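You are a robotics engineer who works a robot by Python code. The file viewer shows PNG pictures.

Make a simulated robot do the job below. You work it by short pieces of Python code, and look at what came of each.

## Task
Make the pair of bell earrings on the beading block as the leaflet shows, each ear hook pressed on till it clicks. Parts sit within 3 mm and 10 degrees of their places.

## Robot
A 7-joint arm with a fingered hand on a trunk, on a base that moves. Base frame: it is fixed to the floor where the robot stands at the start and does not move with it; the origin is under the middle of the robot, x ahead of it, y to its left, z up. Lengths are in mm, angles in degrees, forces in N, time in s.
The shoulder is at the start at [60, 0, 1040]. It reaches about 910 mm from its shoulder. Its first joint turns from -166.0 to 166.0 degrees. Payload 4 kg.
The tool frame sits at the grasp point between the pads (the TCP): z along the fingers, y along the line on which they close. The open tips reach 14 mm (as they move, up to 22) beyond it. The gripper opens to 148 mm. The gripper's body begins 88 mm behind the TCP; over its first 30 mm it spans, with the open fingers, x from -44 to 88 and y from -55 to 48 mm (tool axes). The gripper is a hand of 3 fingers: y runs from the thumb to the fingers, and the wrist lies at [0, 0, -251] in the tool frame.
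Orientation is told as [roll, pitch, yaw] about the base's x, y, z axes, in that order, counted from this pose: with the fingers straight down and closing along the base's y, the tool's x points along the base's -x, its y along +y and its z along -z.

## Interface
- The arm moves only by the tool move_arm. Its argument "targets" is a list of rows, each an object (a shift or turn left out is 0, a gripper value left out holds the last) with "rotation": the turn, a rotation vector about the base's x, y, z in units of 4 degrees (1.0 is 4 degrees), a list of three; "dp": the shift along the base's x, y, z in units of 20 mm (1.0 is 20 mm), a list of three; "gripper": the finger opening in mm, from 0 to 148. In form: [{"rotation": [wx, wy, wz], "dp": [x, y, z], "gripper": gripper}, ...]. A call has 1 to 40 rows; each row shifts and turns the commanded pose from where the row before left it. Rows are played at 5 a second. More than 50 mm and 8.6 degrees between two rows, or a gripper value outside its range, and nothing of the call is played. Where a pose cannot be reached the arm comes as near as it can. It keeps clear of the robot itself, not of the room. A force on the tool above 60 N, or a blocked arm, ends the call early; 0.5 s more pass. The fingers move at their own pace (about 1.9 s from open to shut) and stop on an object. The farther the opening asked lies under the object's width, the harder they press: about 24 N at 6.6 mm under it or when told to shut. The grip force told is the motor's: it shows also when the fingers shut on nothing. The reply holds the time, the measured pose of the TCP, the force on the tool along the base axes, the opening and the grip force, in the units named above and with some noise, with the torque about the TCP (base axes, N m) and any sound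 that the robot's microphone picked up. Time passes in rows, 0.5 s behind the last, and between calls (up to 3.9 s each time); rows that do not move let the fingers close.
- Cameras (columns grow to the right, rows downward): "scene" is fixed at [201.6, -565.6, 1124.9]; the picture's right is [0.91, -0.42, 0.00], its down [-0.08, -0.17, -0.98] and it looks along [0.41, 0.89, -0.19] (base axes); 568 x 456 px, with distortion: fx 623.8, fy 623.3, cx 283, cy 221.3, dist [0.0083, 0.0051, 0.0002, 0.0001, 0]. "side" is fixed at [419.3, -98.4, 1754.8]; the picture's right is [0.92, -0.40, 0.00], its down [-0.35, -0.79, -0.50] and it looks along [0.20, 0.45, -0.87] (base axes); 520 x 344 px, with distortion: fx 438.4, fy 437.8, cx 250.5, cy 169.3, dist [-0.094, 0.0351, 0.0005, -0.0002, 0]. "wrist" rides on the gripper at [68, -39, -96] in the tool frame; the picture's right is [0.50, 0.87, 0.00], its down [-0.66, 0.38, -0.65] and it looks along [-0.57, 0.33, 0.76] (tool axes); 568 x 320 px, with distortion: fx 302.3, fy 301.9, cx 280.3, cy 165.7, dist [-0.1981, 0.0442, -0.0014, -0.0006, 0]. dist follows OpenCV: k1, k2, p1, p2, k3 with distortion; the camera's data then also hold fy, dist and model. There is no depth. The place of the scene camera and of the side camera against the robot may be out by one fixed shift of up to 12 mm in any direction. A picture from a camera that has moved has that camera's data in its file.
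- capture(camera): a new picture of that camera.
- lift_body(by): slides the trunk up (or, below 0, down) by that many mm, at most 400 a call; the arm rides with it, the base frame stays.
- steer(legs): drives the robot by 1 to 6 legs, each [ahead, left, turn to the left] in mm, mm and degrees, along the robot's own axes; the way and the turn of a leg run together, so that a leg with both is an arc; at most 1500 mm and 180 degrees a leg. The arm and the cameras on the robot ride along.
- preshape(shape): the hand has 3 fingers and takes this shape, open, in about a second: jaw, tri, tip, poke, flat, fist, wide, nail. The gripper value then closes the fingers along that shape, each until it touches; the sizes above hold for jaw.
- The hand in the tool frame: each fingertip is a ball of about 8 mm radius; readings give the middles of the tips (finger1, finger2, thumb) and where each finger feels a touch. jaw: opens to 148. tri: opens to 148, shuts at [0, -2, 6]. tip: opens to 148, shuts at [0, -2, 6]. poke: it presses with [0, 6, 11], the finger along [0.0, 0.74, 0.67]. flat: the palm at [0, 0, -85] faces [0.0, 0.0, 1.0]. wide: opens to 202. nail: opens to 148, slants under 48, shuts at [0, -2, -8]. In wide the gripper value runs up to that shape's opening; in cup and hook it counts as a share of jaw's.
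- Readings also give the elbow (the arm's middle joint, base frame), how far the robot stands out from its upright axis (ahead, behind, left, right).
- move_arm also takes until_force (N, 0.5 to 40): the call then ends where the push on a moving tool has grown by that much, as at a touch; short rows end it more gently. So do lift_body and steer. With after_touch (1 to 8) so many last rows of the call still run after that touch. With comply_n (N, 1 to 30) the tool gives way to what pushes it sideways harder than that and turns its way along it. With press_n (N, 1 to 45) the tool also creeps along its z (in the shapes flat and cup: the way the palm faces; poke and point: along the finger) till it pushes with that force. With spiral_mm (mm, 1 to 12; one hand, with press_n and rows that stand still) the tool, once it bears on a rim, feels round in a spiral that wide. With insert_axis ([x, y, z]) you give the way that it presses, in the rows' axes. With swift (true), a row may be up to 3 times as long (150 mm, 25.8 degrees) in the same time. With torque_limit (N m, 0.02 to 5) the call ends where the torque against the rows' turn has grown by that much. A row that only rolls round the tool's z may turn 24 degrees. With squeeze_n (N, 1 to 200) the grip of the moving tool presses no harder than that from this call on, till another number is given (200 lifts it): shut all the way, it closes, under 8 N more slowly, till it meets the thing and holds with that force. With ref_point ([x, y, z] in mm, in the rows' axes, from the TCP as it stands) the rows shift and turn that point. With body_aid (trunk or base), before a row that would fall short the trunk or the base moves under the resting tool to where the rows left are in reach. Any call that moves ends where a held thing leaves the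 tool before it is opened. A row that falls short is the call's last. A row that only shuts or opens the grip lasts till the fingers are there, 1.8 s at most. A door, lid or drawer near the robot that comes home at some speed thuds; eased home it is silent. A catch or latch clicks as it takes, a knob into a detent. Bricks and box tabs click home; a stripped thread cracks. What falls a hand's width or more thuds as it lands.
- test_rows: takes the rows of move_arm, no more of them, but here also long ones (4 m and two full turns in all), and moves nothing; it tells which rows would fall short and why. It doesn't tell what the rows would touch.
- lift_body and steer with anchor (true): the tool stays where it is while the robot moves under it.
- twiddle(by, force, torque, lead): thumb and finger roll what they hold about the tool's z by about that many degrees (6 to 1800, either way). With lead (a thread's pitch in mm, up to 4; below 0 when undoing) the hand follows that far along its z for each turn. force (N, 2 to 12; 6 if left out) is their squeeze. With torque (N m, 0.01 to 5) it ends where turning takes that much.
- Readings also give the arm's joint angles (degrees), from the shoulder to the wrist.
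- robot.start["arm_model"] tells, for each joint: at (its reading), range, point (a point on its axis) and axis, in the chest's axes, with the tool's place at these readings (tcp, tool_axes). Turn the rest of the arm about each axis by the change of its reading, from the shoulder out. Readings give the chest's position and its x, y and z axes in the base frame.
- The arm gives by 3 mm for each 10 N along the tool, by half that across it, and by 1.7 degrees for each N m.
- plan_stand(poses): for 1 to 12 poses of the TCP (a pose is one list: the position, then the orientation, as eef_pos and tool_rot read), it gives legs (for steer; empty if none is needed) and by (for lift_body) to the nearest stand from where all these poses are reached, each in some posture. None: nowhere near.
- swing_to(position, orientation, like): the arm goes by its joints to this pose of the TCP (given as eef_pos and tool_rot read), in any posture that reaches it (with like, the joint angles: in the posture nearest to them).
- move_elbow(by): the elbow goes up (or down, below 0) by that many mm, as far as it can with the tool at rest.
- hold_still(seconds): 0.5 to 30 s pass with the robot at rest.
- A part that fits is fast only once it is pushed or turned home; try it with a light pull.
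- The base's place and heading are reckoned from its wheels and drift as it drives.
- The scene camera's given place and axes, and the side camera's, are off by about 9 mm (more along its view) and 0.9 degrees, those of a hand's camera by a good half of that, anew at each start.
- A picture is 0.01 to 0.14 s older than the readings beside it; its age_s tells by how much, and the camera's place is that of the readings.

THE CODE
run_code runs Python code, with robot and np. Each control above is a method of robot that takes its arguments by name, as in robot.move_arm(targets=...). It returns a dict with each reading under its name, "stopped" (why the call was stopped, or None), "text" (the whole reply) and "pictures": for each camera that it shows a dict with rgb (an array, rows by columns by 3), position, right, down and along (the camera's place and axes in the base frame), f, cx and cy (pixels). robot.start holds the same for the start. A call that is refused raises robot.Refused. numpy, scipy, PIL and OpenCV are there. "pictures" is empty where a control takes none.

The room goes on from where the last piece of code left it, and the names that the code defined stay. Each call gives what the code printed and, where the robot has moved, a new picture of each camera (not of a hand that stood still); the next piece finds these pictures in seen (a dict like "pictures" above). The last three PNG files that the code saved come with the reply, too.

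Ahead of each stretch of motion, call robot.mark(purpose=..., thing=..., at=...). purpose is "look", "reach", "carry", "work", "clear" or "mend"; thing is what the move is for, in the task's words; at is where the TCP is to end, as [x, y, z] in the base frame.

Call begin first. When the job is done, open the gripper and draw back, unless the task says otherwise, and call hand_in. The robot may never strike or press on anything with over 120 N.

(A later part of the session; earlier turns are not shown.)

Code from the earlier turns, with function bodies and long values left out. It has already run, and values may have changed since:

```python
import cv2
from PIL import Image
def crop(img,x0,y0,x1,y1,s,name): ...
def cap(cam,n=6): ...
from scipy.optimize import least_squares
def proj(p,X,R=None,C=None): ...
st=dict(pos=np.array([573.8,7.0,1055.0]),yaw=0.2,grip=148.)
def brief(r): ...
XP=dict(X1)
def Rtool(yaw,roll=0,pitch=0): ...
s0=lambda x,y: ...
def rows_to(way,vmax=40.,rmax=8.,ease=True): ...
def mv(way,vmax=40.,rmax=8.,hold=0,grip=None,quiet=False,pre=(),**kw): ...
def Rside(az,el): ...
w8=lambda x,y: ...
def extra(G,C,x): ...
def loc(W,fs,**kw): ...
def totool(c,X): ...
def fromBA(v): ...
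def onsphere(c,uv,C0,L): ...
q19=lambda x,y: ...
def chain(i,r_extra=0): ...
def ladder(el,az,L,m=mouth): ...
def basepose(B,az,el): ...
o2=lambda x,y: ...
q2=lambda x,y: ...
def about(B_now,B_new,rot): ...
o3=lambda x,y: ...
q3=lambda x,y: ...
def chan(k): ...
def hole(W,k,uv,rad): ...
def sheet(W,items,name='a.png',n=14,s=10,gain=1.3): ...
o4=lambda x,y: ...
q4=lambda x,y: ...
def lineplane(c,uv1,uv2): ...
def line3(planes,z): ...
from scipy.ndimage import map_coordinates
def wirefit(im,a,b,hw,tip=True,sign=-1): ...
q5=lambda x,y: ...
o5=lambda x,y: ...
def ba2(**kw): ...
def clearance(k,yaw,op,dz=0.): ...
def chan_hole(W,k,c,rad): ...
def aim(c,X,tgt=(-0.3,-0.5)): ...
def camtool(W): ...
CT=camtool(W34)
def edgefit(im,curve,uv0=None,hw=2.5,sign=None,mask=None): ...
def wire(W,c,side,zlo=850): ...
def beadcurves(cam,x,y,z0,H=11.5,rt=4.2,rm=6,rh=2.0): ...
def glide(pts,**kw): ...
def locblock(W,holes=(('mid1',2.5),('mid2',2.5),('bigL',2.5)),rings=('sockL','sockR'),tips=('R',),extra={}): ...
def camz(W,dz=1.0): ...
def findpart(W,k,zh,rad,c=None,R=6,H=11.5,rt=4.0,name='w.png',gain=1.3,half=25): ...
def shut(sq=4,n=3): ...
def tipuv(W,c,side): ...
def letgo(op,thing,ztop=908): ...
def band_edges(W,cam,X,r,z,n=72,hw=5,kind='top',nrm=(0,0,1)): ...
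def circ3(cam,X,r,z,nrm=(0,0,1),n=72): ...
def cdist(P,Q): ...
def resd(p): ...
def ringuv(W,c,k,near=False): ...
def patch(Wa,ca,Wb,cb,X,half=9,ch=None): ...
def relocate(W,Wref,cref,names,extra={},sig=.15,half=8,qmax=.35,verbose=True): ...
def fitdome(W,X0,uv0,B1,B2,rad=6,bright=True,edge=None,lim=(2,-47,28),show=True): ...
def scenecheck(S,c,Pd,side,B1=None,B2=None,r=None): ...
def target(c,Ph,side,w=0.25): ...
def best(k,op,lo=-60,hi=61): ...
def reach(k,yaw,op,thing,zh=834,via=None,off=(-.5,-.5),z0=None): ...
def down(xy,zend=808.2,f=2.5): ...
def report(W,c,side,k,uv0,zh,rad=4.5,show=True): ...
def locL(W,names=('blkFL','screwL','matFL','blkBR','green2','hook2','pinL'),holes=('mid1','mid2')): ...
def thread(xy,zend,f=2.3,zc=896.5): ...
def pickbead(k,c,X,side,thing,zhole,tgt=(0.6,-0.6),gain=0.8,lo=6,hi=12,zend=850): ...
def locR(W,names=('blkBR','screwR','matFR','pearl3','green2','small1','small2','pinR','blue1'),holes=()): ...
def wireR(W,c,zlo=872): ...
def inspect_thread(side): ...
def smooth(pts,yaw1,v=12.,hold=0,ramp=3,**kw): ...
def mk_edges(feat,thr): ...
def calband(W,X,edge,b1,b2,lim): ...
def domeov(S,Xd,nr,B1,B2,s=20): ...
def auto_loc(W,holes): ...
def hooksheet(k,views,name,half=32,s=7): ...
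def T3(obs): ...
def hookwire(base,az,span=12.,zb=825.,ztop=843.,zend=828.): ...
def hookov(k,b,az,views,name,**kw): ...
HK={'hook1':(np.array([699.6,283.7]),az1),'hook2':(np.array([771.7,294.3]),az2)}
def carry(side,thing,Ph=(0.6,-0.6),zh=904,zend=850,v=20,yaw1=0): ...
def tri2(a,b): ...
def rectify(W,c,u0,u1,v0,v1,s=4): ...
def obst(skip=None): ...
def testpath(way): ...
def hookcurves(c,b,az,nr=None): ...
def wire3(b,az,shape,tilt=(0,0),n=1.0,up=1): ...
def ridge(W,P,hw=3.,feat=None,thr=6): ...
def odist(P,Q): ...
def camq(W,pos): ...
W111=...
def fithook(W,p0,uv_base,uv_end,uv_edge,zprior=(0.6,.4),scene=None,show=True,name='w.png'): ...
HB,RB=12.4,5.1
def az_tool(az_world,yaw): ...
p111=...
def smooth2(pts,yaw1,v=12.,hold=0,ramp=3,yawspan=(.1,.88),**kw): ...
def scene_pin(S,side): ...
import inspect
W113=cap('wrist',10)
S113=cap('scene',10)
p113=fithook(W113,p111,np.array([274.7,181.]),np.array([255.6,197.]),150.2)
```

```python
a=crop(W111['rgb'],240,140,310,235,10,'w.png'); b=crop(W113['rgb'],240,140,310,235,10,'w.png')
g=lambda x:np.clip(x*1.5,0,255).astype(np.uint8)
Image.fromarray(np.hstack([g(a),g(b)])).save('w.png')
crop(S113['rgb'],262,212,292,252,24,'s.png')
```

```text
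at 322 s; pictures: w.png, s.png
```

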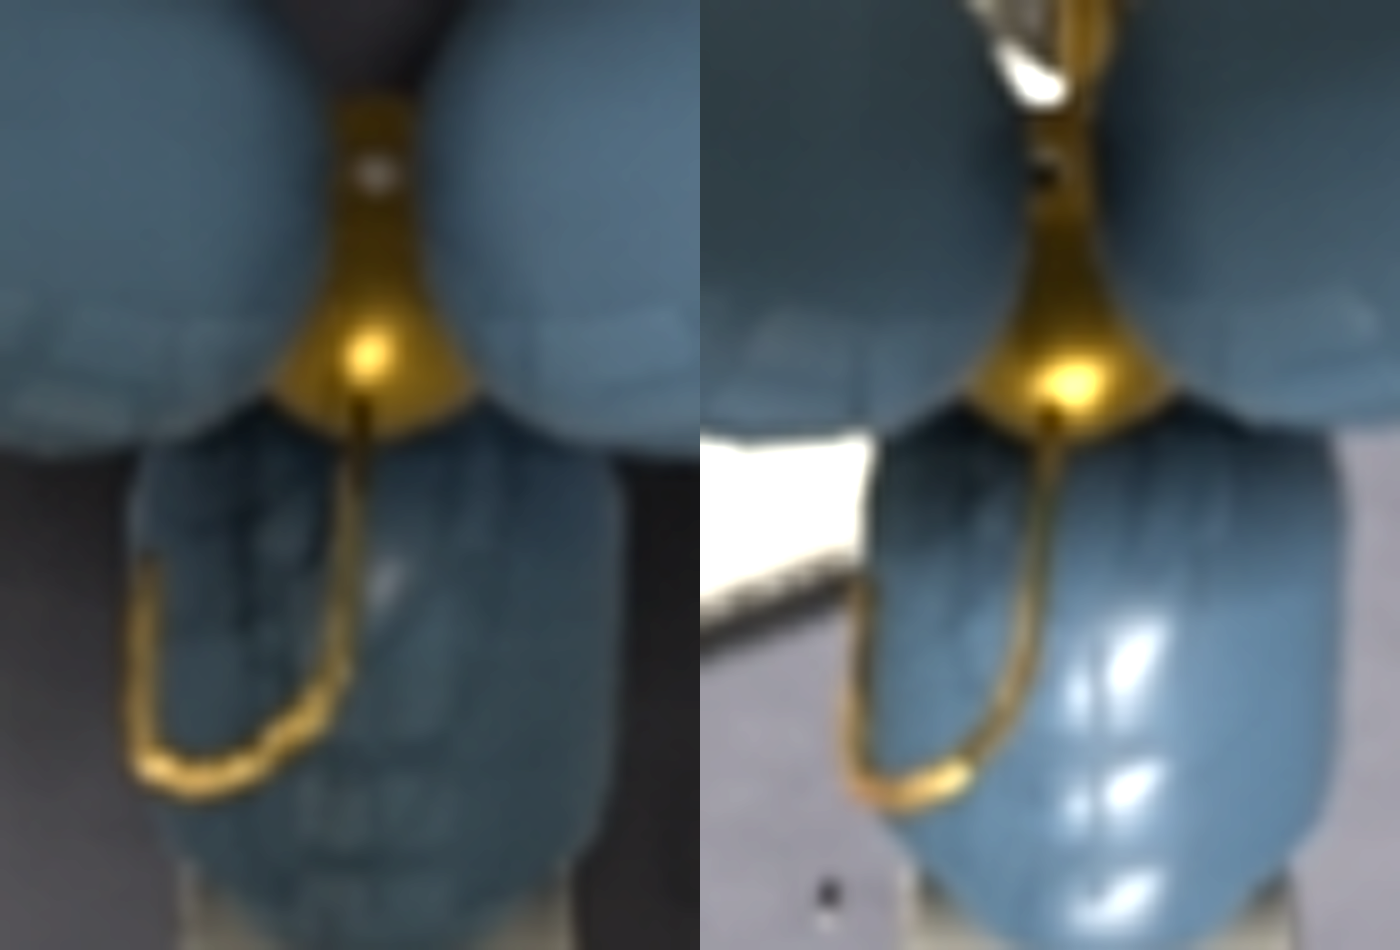

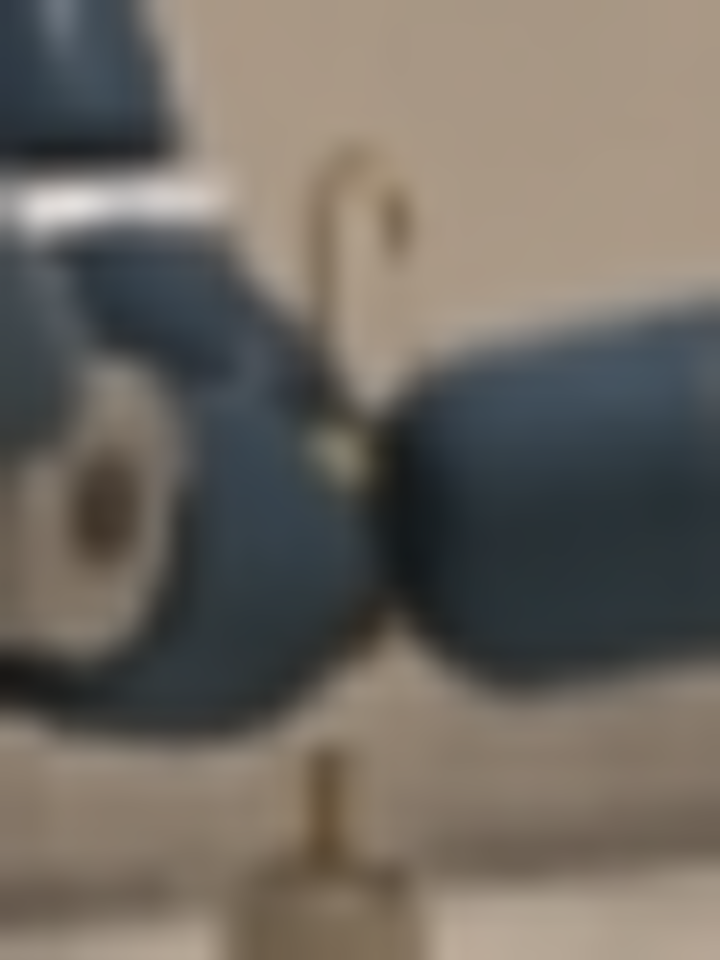

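```python
robot.mark(purpose='carry',thing='ear hook onto the right pin',at=[546.0,200.8,891])
P0=st['pos'].copy(); P1=np.array([546.0,200.8,900.5]); w=[.3,.4,.3]
rows=[dict(dp=[float(a) for a in (P1-P0)*k/20],rotation=[0,0,float(-9.5*k/4)]) for k in w]+[dict(dp=[0,0,0])]
r=robot.move_arm(targets=rows); st.update(pos=P1.copy(),R=Rtool(-68.5),r=r); brief(r)
W114=cap('wrist',10); S114=cap('scene',12)
a=crop(W114['rgb'],240,130,310,235,9,'w.png'); b=crop(S114['rgb'],260,215,295,260,21,'w.png')
Image.fromarray(np.hstack([g(a),b])).save('w.png')
```

```text
{'t': 323.4, 'stopped': None, 'eef_pos': [545.6, 201.6, 901.1], 'tool_rot': [-0.2, -0.2, -68.5], 'contact_force': [0.6, 0.3, 1.1], 'gripper_width': 6.9, 'finger_force': 3.4}
   fingertips: [[9.7, 5.9, -7.9], [-8.4, 5.3, -9.4], [0.4, -10.7, -8.0]]
   touch: [[4.2, 2.1, -8.6], [-3.9, 2.9, -8.4], [-0.5, -5.2, -8.0]]
   joint angles: [9.4, 4.1, 23.5, 135.5, -2.8, 41.0, -5.0]
   joints allow a turn about the tool's z of: [180.0, -170.0]
   chest position: [197.6, 132.2, 1038.9]
at 323 s; pictures: scene, wrist, side, w.png
```

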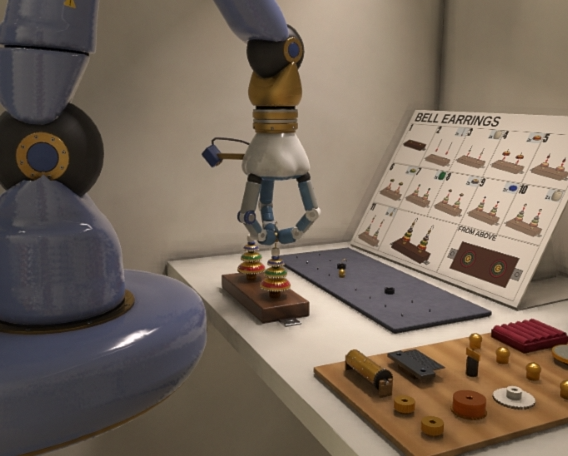

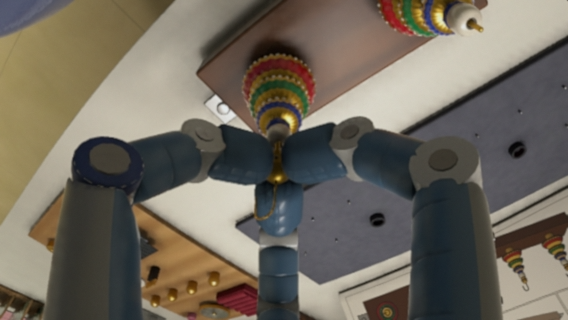

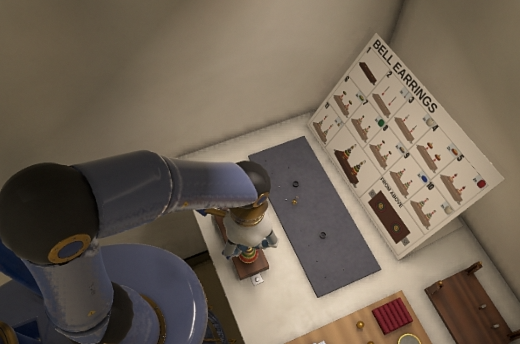

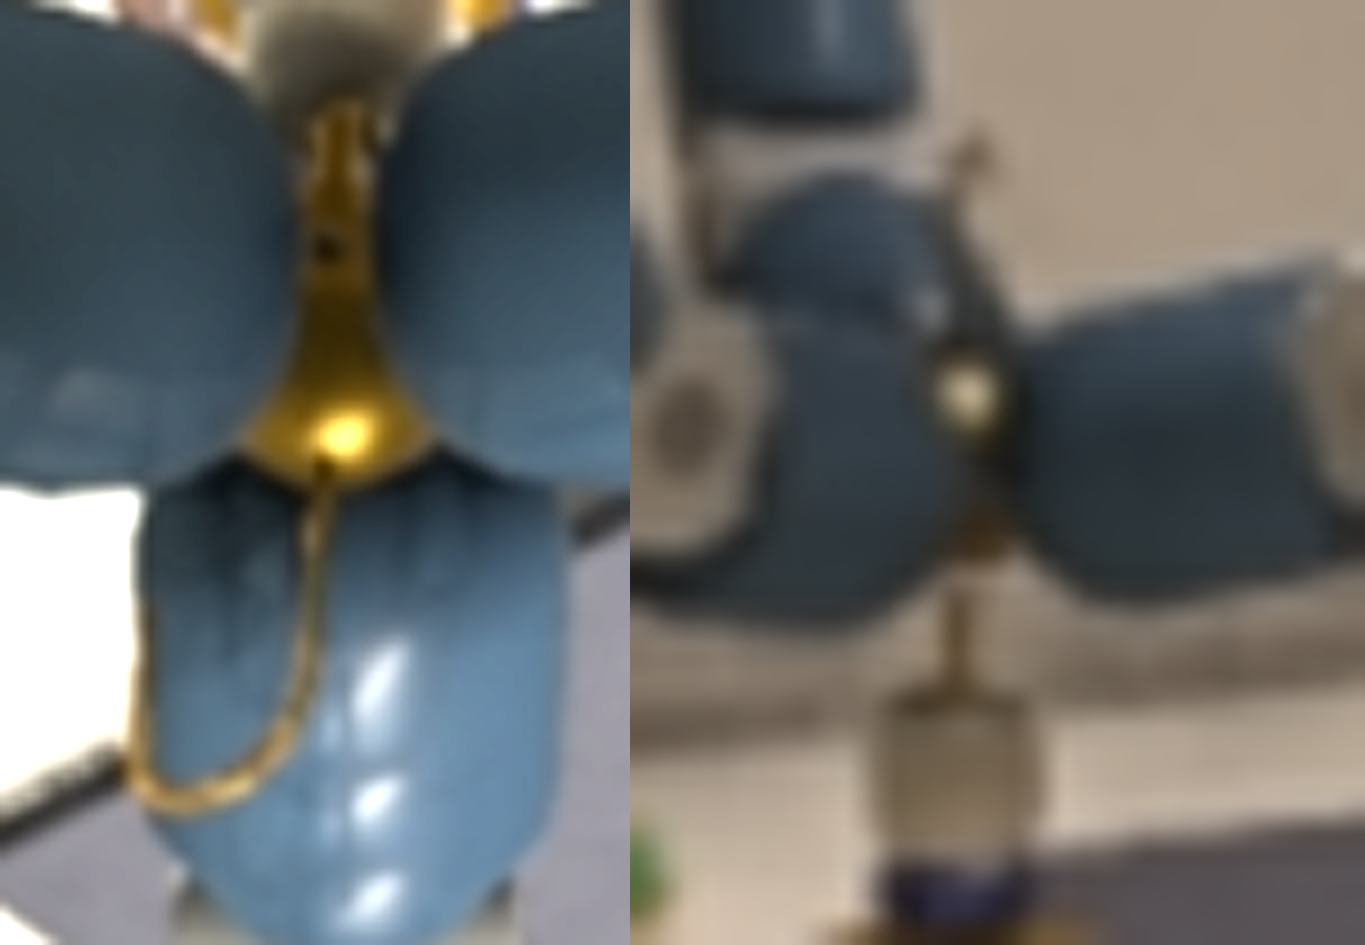

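```python
x,y=st['pos'][:2]
r=glide([(x,y,z) for z in (898.8,897.3,895.8,894.3,892.8,891.3,890.0)],until_force=2.5)
print(r['text'])
W115=cap('wrist',10); S115=cap('scene',12)
a=crop(W115['rgb'],240,130,310,235,9,'w.png'); b=crop(S115['rgb'],260,215,295,260,21,'w.png')
Image.fromarray(np.hstack([g(a),b])).save('w.png')
```

```text
STOPPED stopped in row 7: the force on the tool changed by as much as was asked; the commanded pose now lies on the row's line, as far along as the tool got
cmd [546.  200.8 893.3]
{'t': 325.5, 'stopped': "stopped in row 7: the force on the tool changed by as much as was asked; the commanded pose now lies on the row's line, as far along as the tool got", 'eef_pos': [546.0, 201.2, 893.1], 'tool_rot': [-0.2, -0.2, -68.4], 'contact_force': [-0.5, -0.1, -1.3], 'gripper_width': 5.8, 'finger_force': 4.5}
   fingertips: [[9.7, 5.9, -7.9], [-9.3, 4.7, -7.8], [0.0, -11.3, -8.6]]
   touch: [[4.0, 1.4, -7.8], [-4.2, 1.6, -6.1], [-0.6, -5.4, -7.2]]
   joint angles: [9.1, 5.3, 23.4, 136.1, -3.7, 39.3, -4.3]
   joints allow a turn about the tool's z of: [180.0, -170.0]
   chest position: [197.7, 132.2, 1038.9]
   heard: snap
   stopped in row 7: the force on the tool changed by as much as was asked; the commanded pose now lies on the row's line, as far along as the tool got
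t: 325.5
eef_pos: [546.0, 201.2, 893.1]
tool_rot: [-0.2, -0.2, -68.4]
contact_force: [-0.5, -0.1, -1.3]
wrist_torque: [-0.03, -0.03, -0.01]
gripper_width: 5.8
finger_force: 4.5
shape: nail
fingertips: [[9.7, 5.9, -7.9], [-9.3, 4.7, -7.8], [0.0, -11.3, -8.6]]
touch: [[4.0, 1.4, -7.8], [-4.2, 1.6, -6.1], [-0.6, -5.4, -7.2]]
joint angles: [9.1, 5.3, 23.4, 136.1, -3.7, 39.3, -4.3]
elbow: [325.9, 136.7, 1370.5]
joints allow a turn about the tool's z of: [180.0, -170.0]
trunk travel left (down, up): [-475.0, 115.0]
robot x, y, heading: [196.6, 133.9, 0.2]
stands out: [405.0, 339.0, 337.0, 320.0]
chest position: [197.7, 132.2, 1038.9]
chest axes: [[1.0, 0.0027, 0.0], [-0.0027, 1.0, -0.0001], [0.0, 0.0001, 1.0]]
heard: snap
stopped in row 7: the force on the tool changed by as much as was asked; the commanded pose now lies on the row's line, as far along as the tool got
at 325 s; pictures: scene, wrist, side, w.png
```

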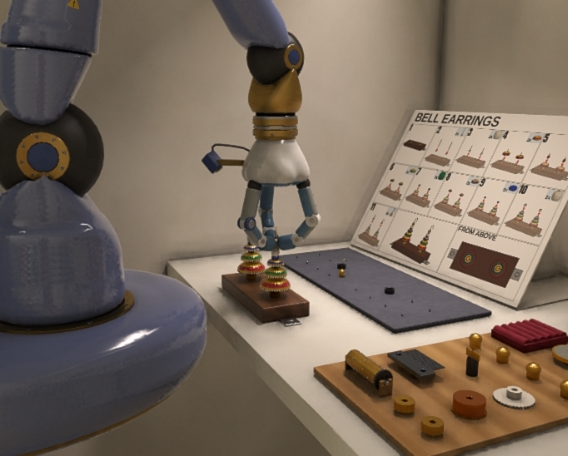

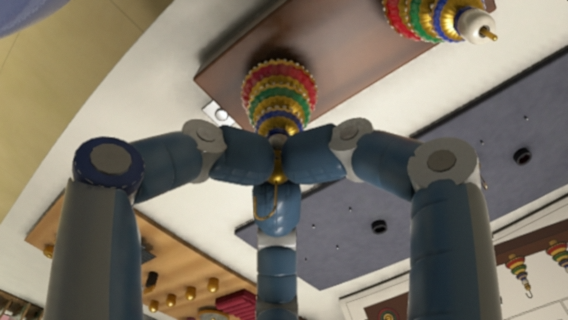

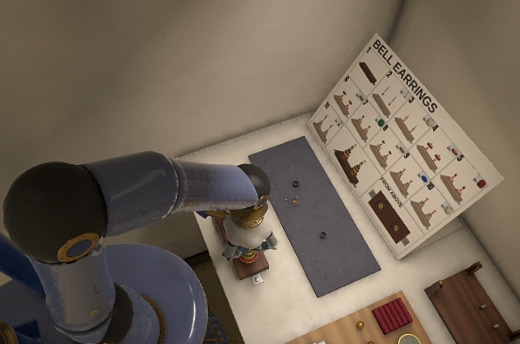

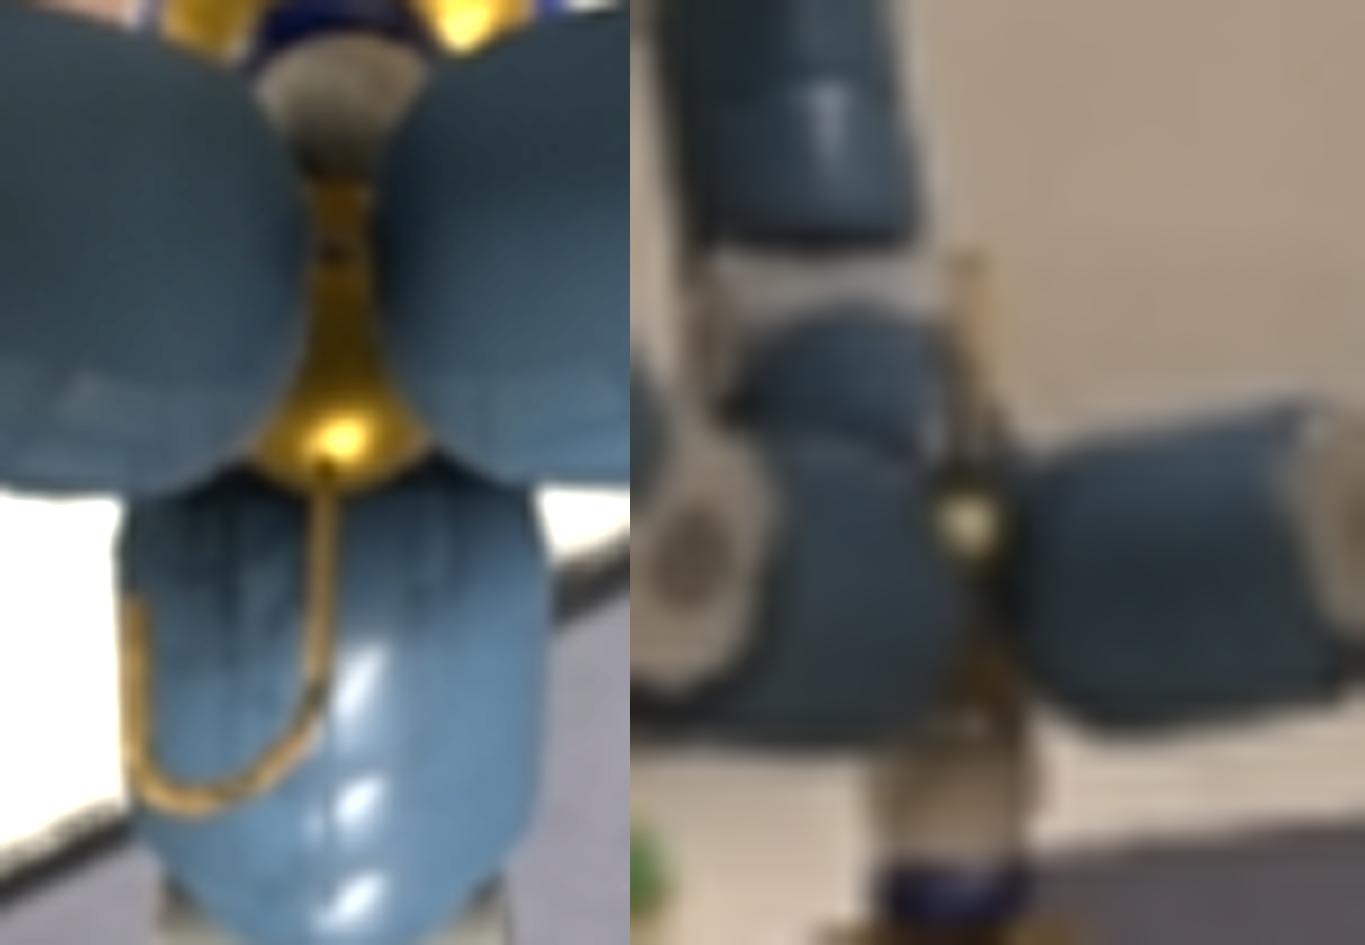

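```python
p115=fithook(W115,p113,np.array([275.5,181.3]),np.array([254.6,196.0]),150.2)
print('world az',180-p115[3]-68.5)
def enh(S,x0,y0,x1,y1,s):
    f=S['f32'][y0:y1,x0:x1]; ch=(f[:,:,0]+f[:,:,1])/2-f[:,:,2]; ch=np.clip((ch-ch.min())/(ch.max()-ch.min())*255,0,255)
    a=cv2.resize(np.clip((f-60)*2.0,0,255).astype(np.uint8),None,fx=s,fy=s,interpolation=cv2.INTER_CUBIC)
    b=cv2.resize(ch.astype(np.uint8),None,fx=s,fy=s,interpolation=cv2.INTER_CUBIC)
    return np.vstack([a,np.dstack([b]*3)])
S115=cap('scene',30)
Image.fromarray(np.hstack([enh(S113,266,214,286,236,22),enh(S114,266,217,286,239,22),enh(S115,266,223,286,245,22)])).save('s.png')
```

```text
base [-0.08  0.03  0.89] az 213.1 tilt [-0.6  0.7] sd [0.38 0.28 0.51 1.13] [1.  0.5] res [ 1.   0.8 -0.2 -0.8 -0.2  0.7]
world az -101.64333754462879
at 325 s; pictures: w.png, s.png
```

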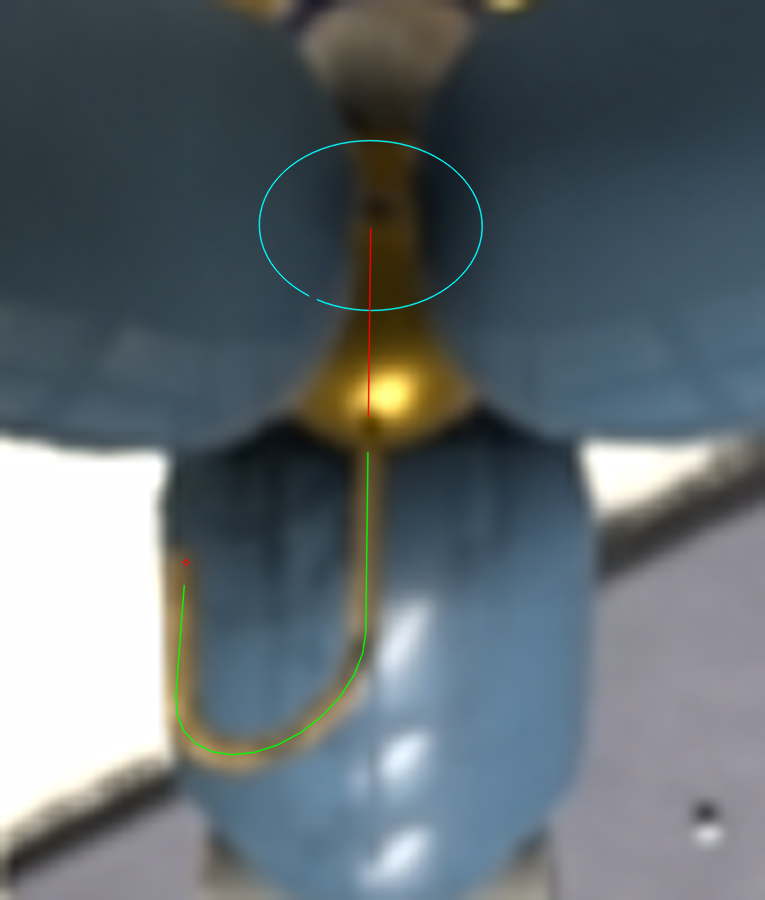

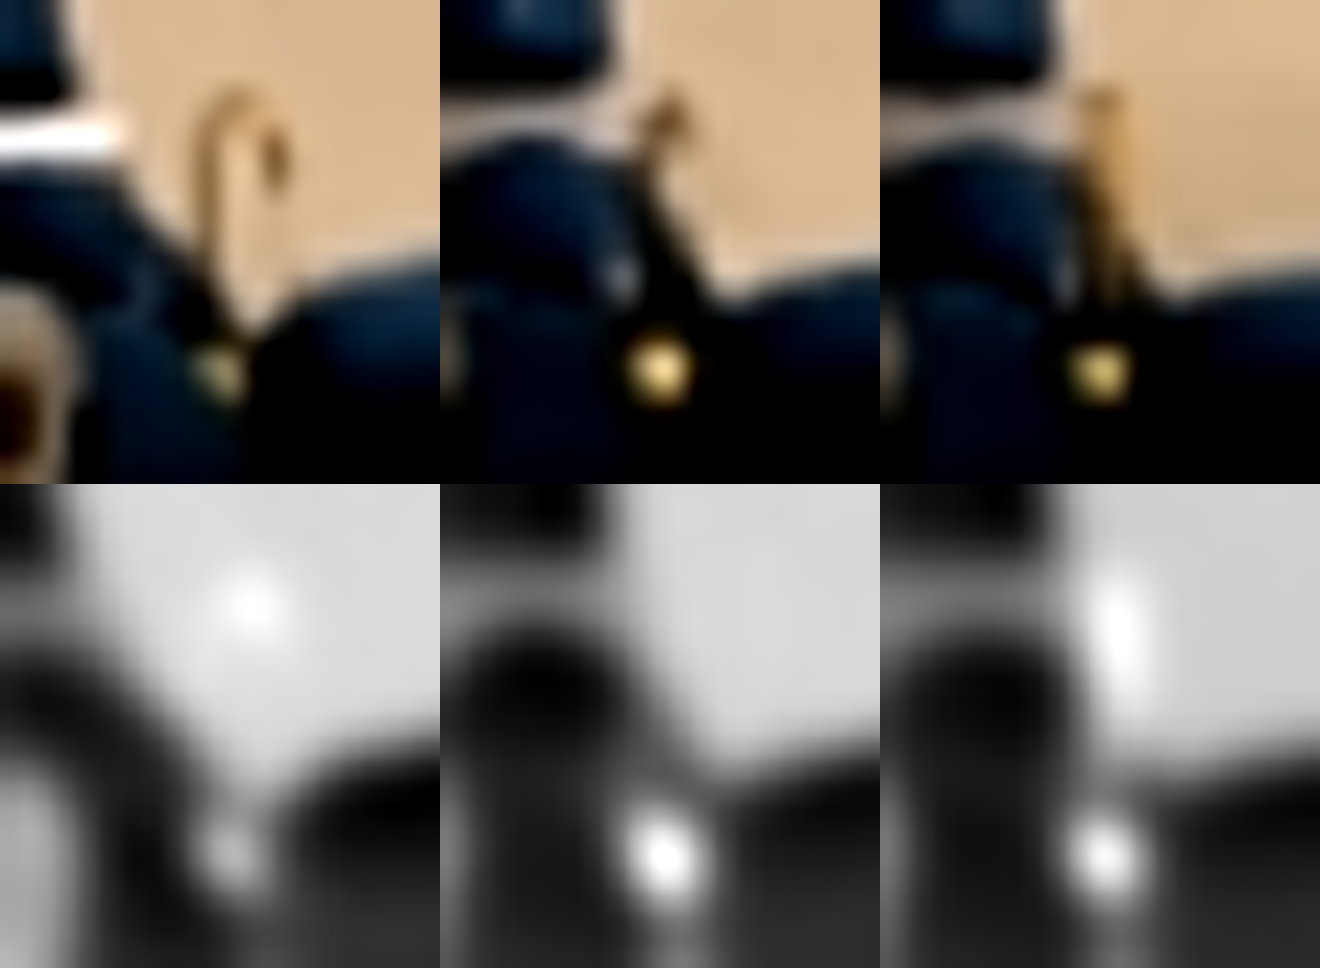

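```python
x,y,z=st['pos']; robot.mark(purpose='work',thing='light pull on the right ear hook',at=[x,y,z+2.6])
r=glide([(x,y,z+1.3),(x,y,z+2.6),(x,y,z+2.6),(x,y,z+2.6)],until_force=3)
W116=cap('wrist',10); S116=cap('scene',20)
a=crop(S115['rgb'],245,220,305,310,10,'w.png'); b=crop(S116['rgb'],245,220,305,310,10,'w.png')
Image.fromarray(np.hstack([a,b])).save('s.png')
def shift(A,B,x0,y0,x1,y1):
    a=A['f32'].mean(2); b=B['f32'].mean(2); Y,X=np.mgrid[y0:y1,x0:x1].astype(float); t=a[y0:y1,x0:x1]; t=t-t.mean()
    def f(p):
        v=map_coordinates(b,[Y+p[1],X+p[0]],order=3); return (p[2]*(v-v.mean())-t).ravel()
    best=min((least_squares(f,[0,d,1.]) for d in (-2,-1,0,1,2)),key=lambda s:s.cost); return best.x[:2].round(2),np.sqrt(2*best.cost/t.size).round(1)
for n,bx in dict(small=(268,259,283,267),green=(265,268,286,278),red=(262,279,289,289),left=(240,262,260,272)).items(): print(n,shift(S115,S116,*bx))
```

```text
cmd [546.  200.8 895.9]
{'t': 326.4, 'stopped': None, 'eef_pos': [547.1, 201.4, 895.8], 'tool_rot': [-0.2, -0.2, -68.4], 'contact_force': [0.9, 0.3, -0.4], 'gripper_width': 5.8, 'finger_force': 4.0}
   mean force: [0.19, -0.12, -0.43]
   fingertips: [[9.7, 5.9, -7.9], [-9.3, 5.2, -8.2], [0.0, -11.3, -8.6]]
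   touch: [[4.5, 1.6, -7.0], [-5.2, 1.2, -6.5], [0.8, -4.4, -5.8]]
   joint angles: [9.2, 5.0, 23.4, 135.8, -3.5, 39.8, -4.6]
   joints allow a turn about the tool's z of: [180.0, -170.0]
   chest position: [197.7, 132.2, 1038.9]
small (array([ 0.12, -1.85]), np.float64(10.7))
green (array([ 0., -2.]), np.float64(14.2))
red (array([ 0., -2.]), np.float64(9.5))
left (array([-0., -0.]), np.float64(0.6))
at 326 s; pictures: scene, wrist, side, w.png, s.png
```

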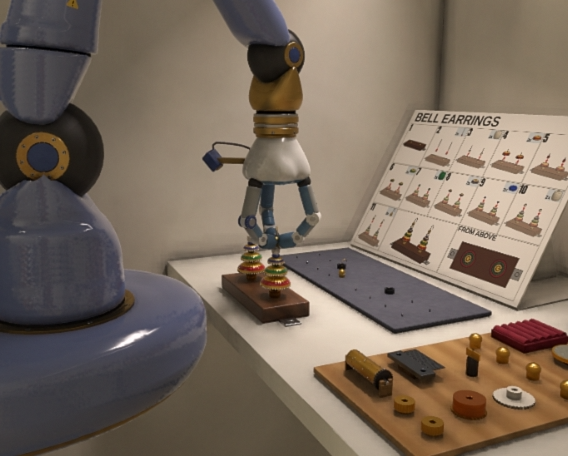

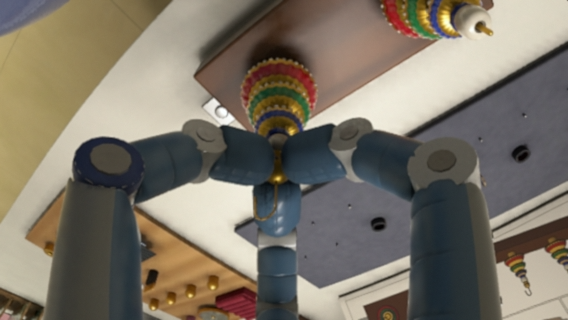

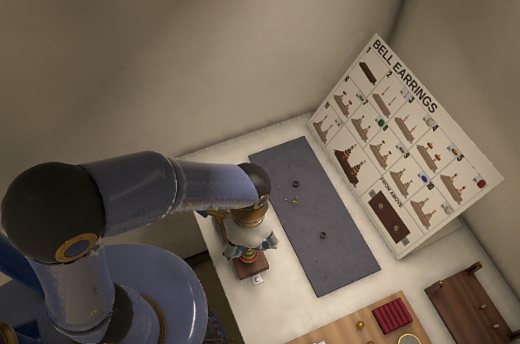

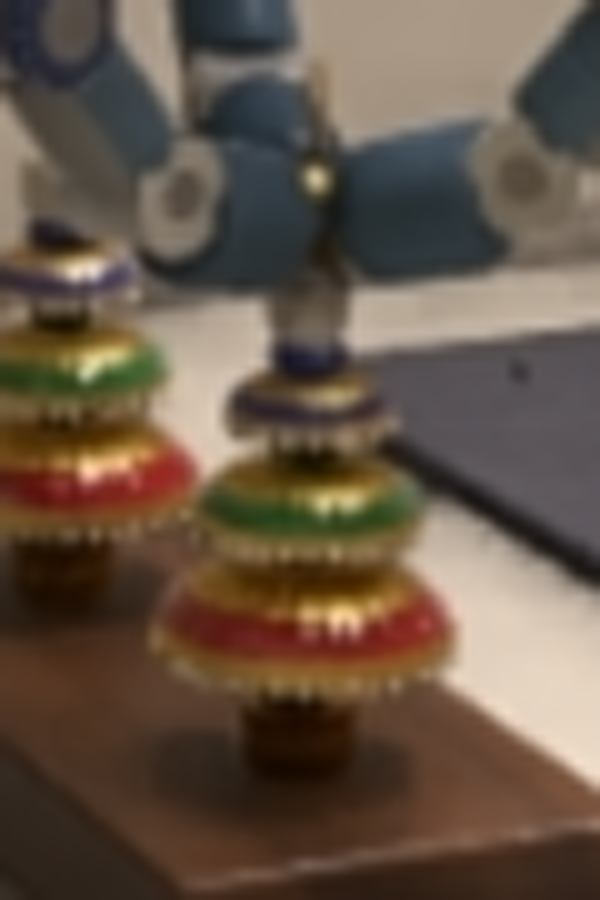

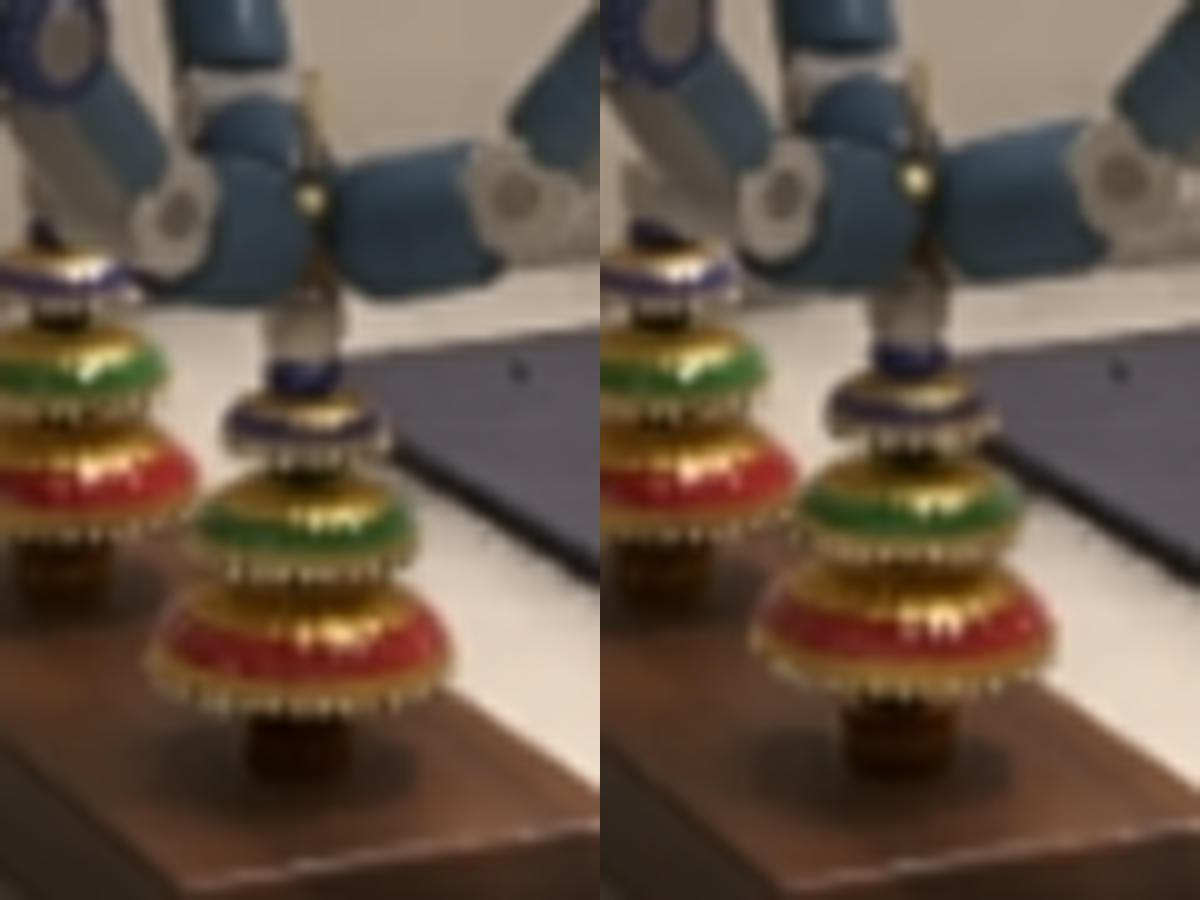

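```python
a=crop(W115['rgb'],240,140,310,235,10,'w.png'); b=crop(W116['rgb'],240,140,310,235,10,'w.png')
Image.fromarray(np.hstack([g(a),g(b)])).save('s.png')
p116=fithook(W116,p115,np.array([275.5,181.3]),np.array([254.6,196.0]),150.2)
print('world az',180-p116[3]-68.5)
for n,bx in dict(small=(268,259,283,267),green=(265,268,286,278),red=(262,279,289,289)).items(): print(n,shift(S114,S115,*bx),shift(S114,S116,*bx))
```

```text
base [-0.02 -0.02  0.82] az 213.2 tilt [-0.7  1. ] sd [0.36 0.26 0.46 1.16] [1.  0.5] res [ 1.1  0.9  0.  -0.6 -0.2  0.6]
world az -101.7250743879795
small (array([ 0., -0.]), np.float64(11.3)) (array([-0.01, -1.84]), np.float64(13.9))
green (array([0., 0.]), np.float64(10.0)) (array([ 0., -2.]), np.float64(13.1))
red (array([-0.16, -0.04]), np.float64(7.0)) (array([ 0., -2.]), np.float64(5.9))
at 326 s; pictures: s.png, w.png
```

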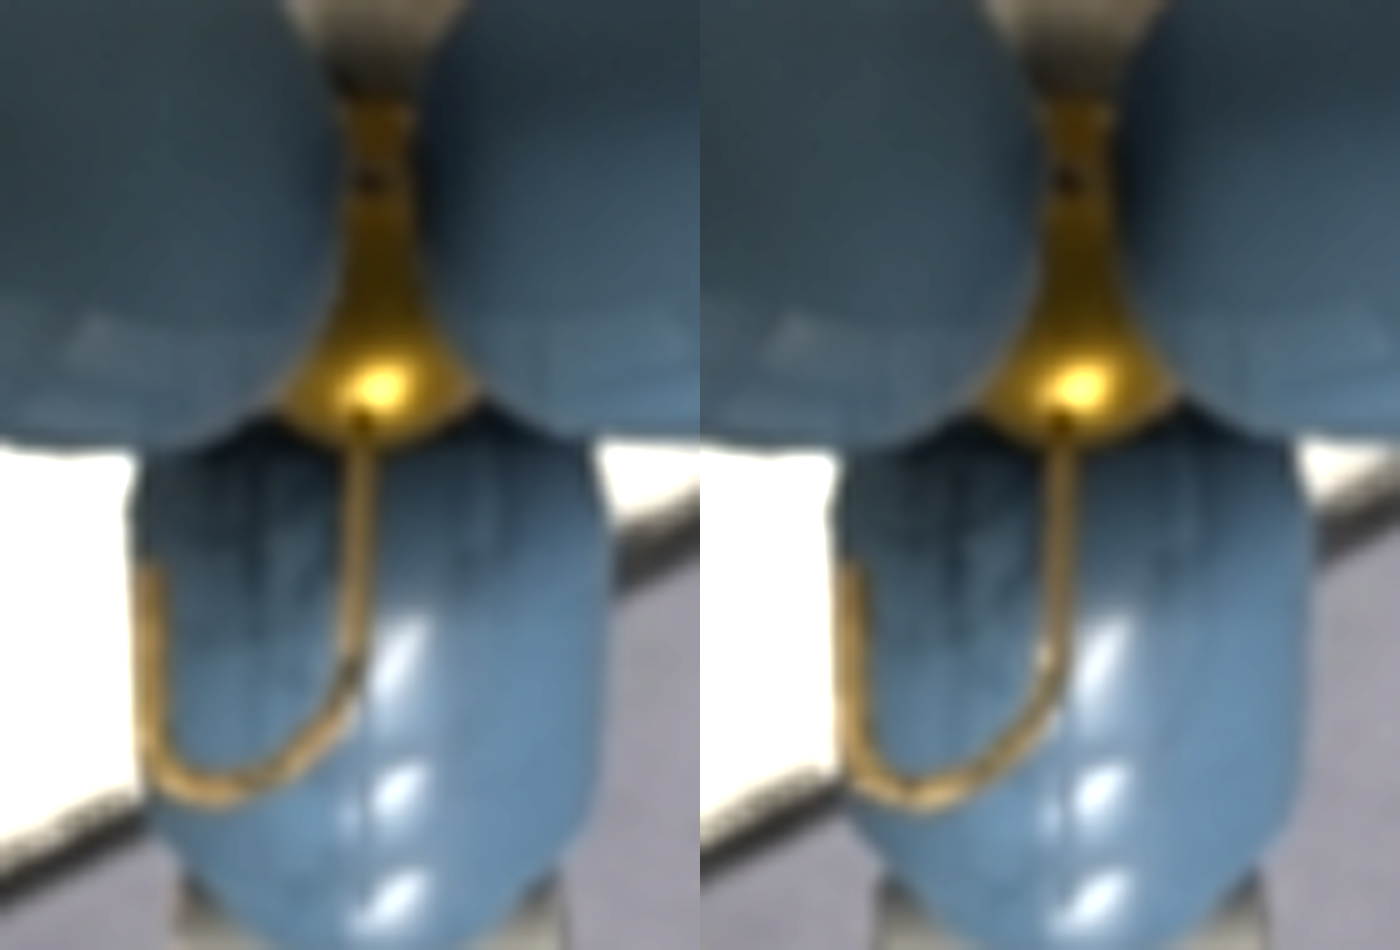

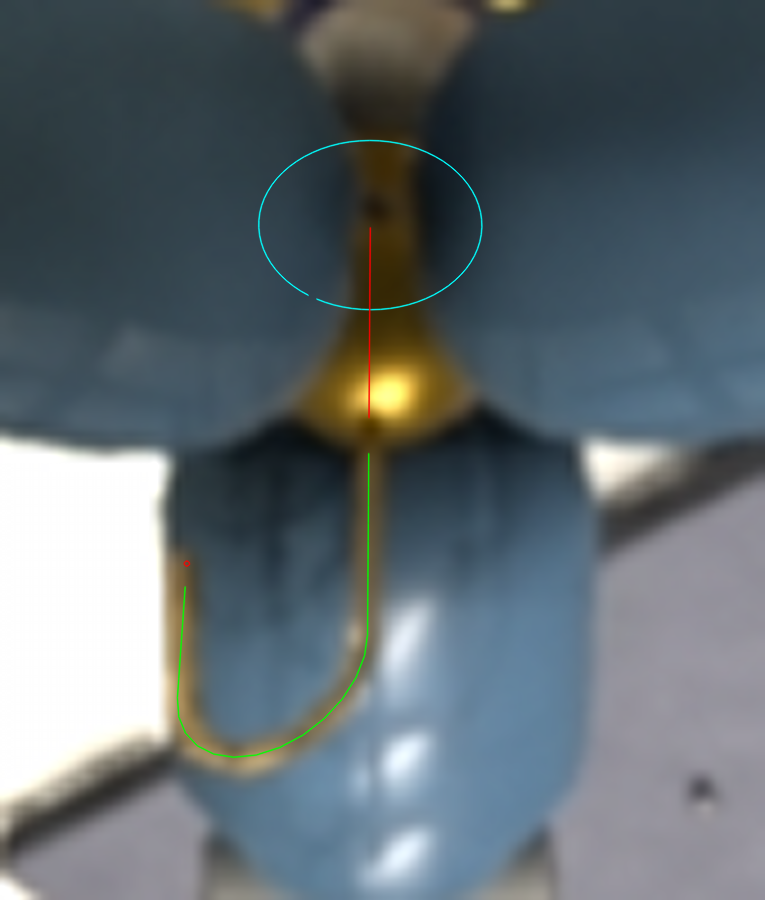

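```python
x,y,z=st['pos']; robot.mark(purpose='carry',thing='right earring back into its socket, hook turned as the leaflet shows',at=[x,y,z-2.7])
rows=[dict(dp=[0,0,dz/20],rotation=[0,0,a/4]) for dz,a in ((-.3,3.6),(-.6,4.6),(-.9,3.3),(-.9,0))]+[dict(dp=[0,0,0])]*2
r=robot.move_arm(targets=rows,until_force=3); st.update(pos=np.array([x,y,z-2.7]),R=Rtool(-57),r=r); brief(r)
W117=cap('wrist',10); S117=cap('scene',24)
p117=fithook(W117,p116,np.array([275.5,181.3]),np.array([254.6,196.0]),150.2)
print('world az',180-p117[3]+r['tool_rot'][2])
a=crop(S114['rgb'],245,220,305,310,10,'s.png'); b=crop(S117['rgb'],245,220,305,310,10,'s.png')
Image.fromarray(np.hstack([a,b])).save('s.png')
for n,bx in dict(small=(268,259,283,267),green=(265,268,286,278),red=(262,279,289,289)).items(): print(n,shift(S114,S117,*bx))
```

```text
{'t': 327.8, 'stopped': None, 'eef_pos': [546.3, 202.1, 892.9], 'tool_rot': [-0.1, -0.5, -56.9], 'contact_force': [0.1, -0.3, 0.4], 'gripper_width': 5.8, 'finger_force': 4.1}
   mean force: [-0.23, 0.0, -0.23]
   fingertips: [[9.7, 5.9, -7.9], [-9.3, 5.2, -8.2], [0.0, -11.3, -8.6]]
   touch: [[4.3, 2.2, -8.2], [-4.7, 1.6, -5.6], [0.9, -4.5, -5.8]]
   joint angles: [9.7, 5.2, 24.1, 136.4, -4.1, 38.8, -15.3]
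   joints allow a turn about the tool's z of: [190.0, -160.0]
   chest position: [197.6, 132.2, 1039.0]
base [-0.01 -0.03  0.82] az 213.1 tilt [-0.9  1.1] sd [0.35 0.26 0.46 1.12] [1.  0.5] res [ 1.1  1.  -0.1 -0.5 -0.2  0.5]
world az -89.98231682549829
small (array([0., 0.]), np.float64(13.7))
green (array([0., 0.]), np.float64(11.1))
red (array([0., 0.]), np.float64(10.2))
at 328 s; pictures: scene, wrist, side, w.png, s.png
```

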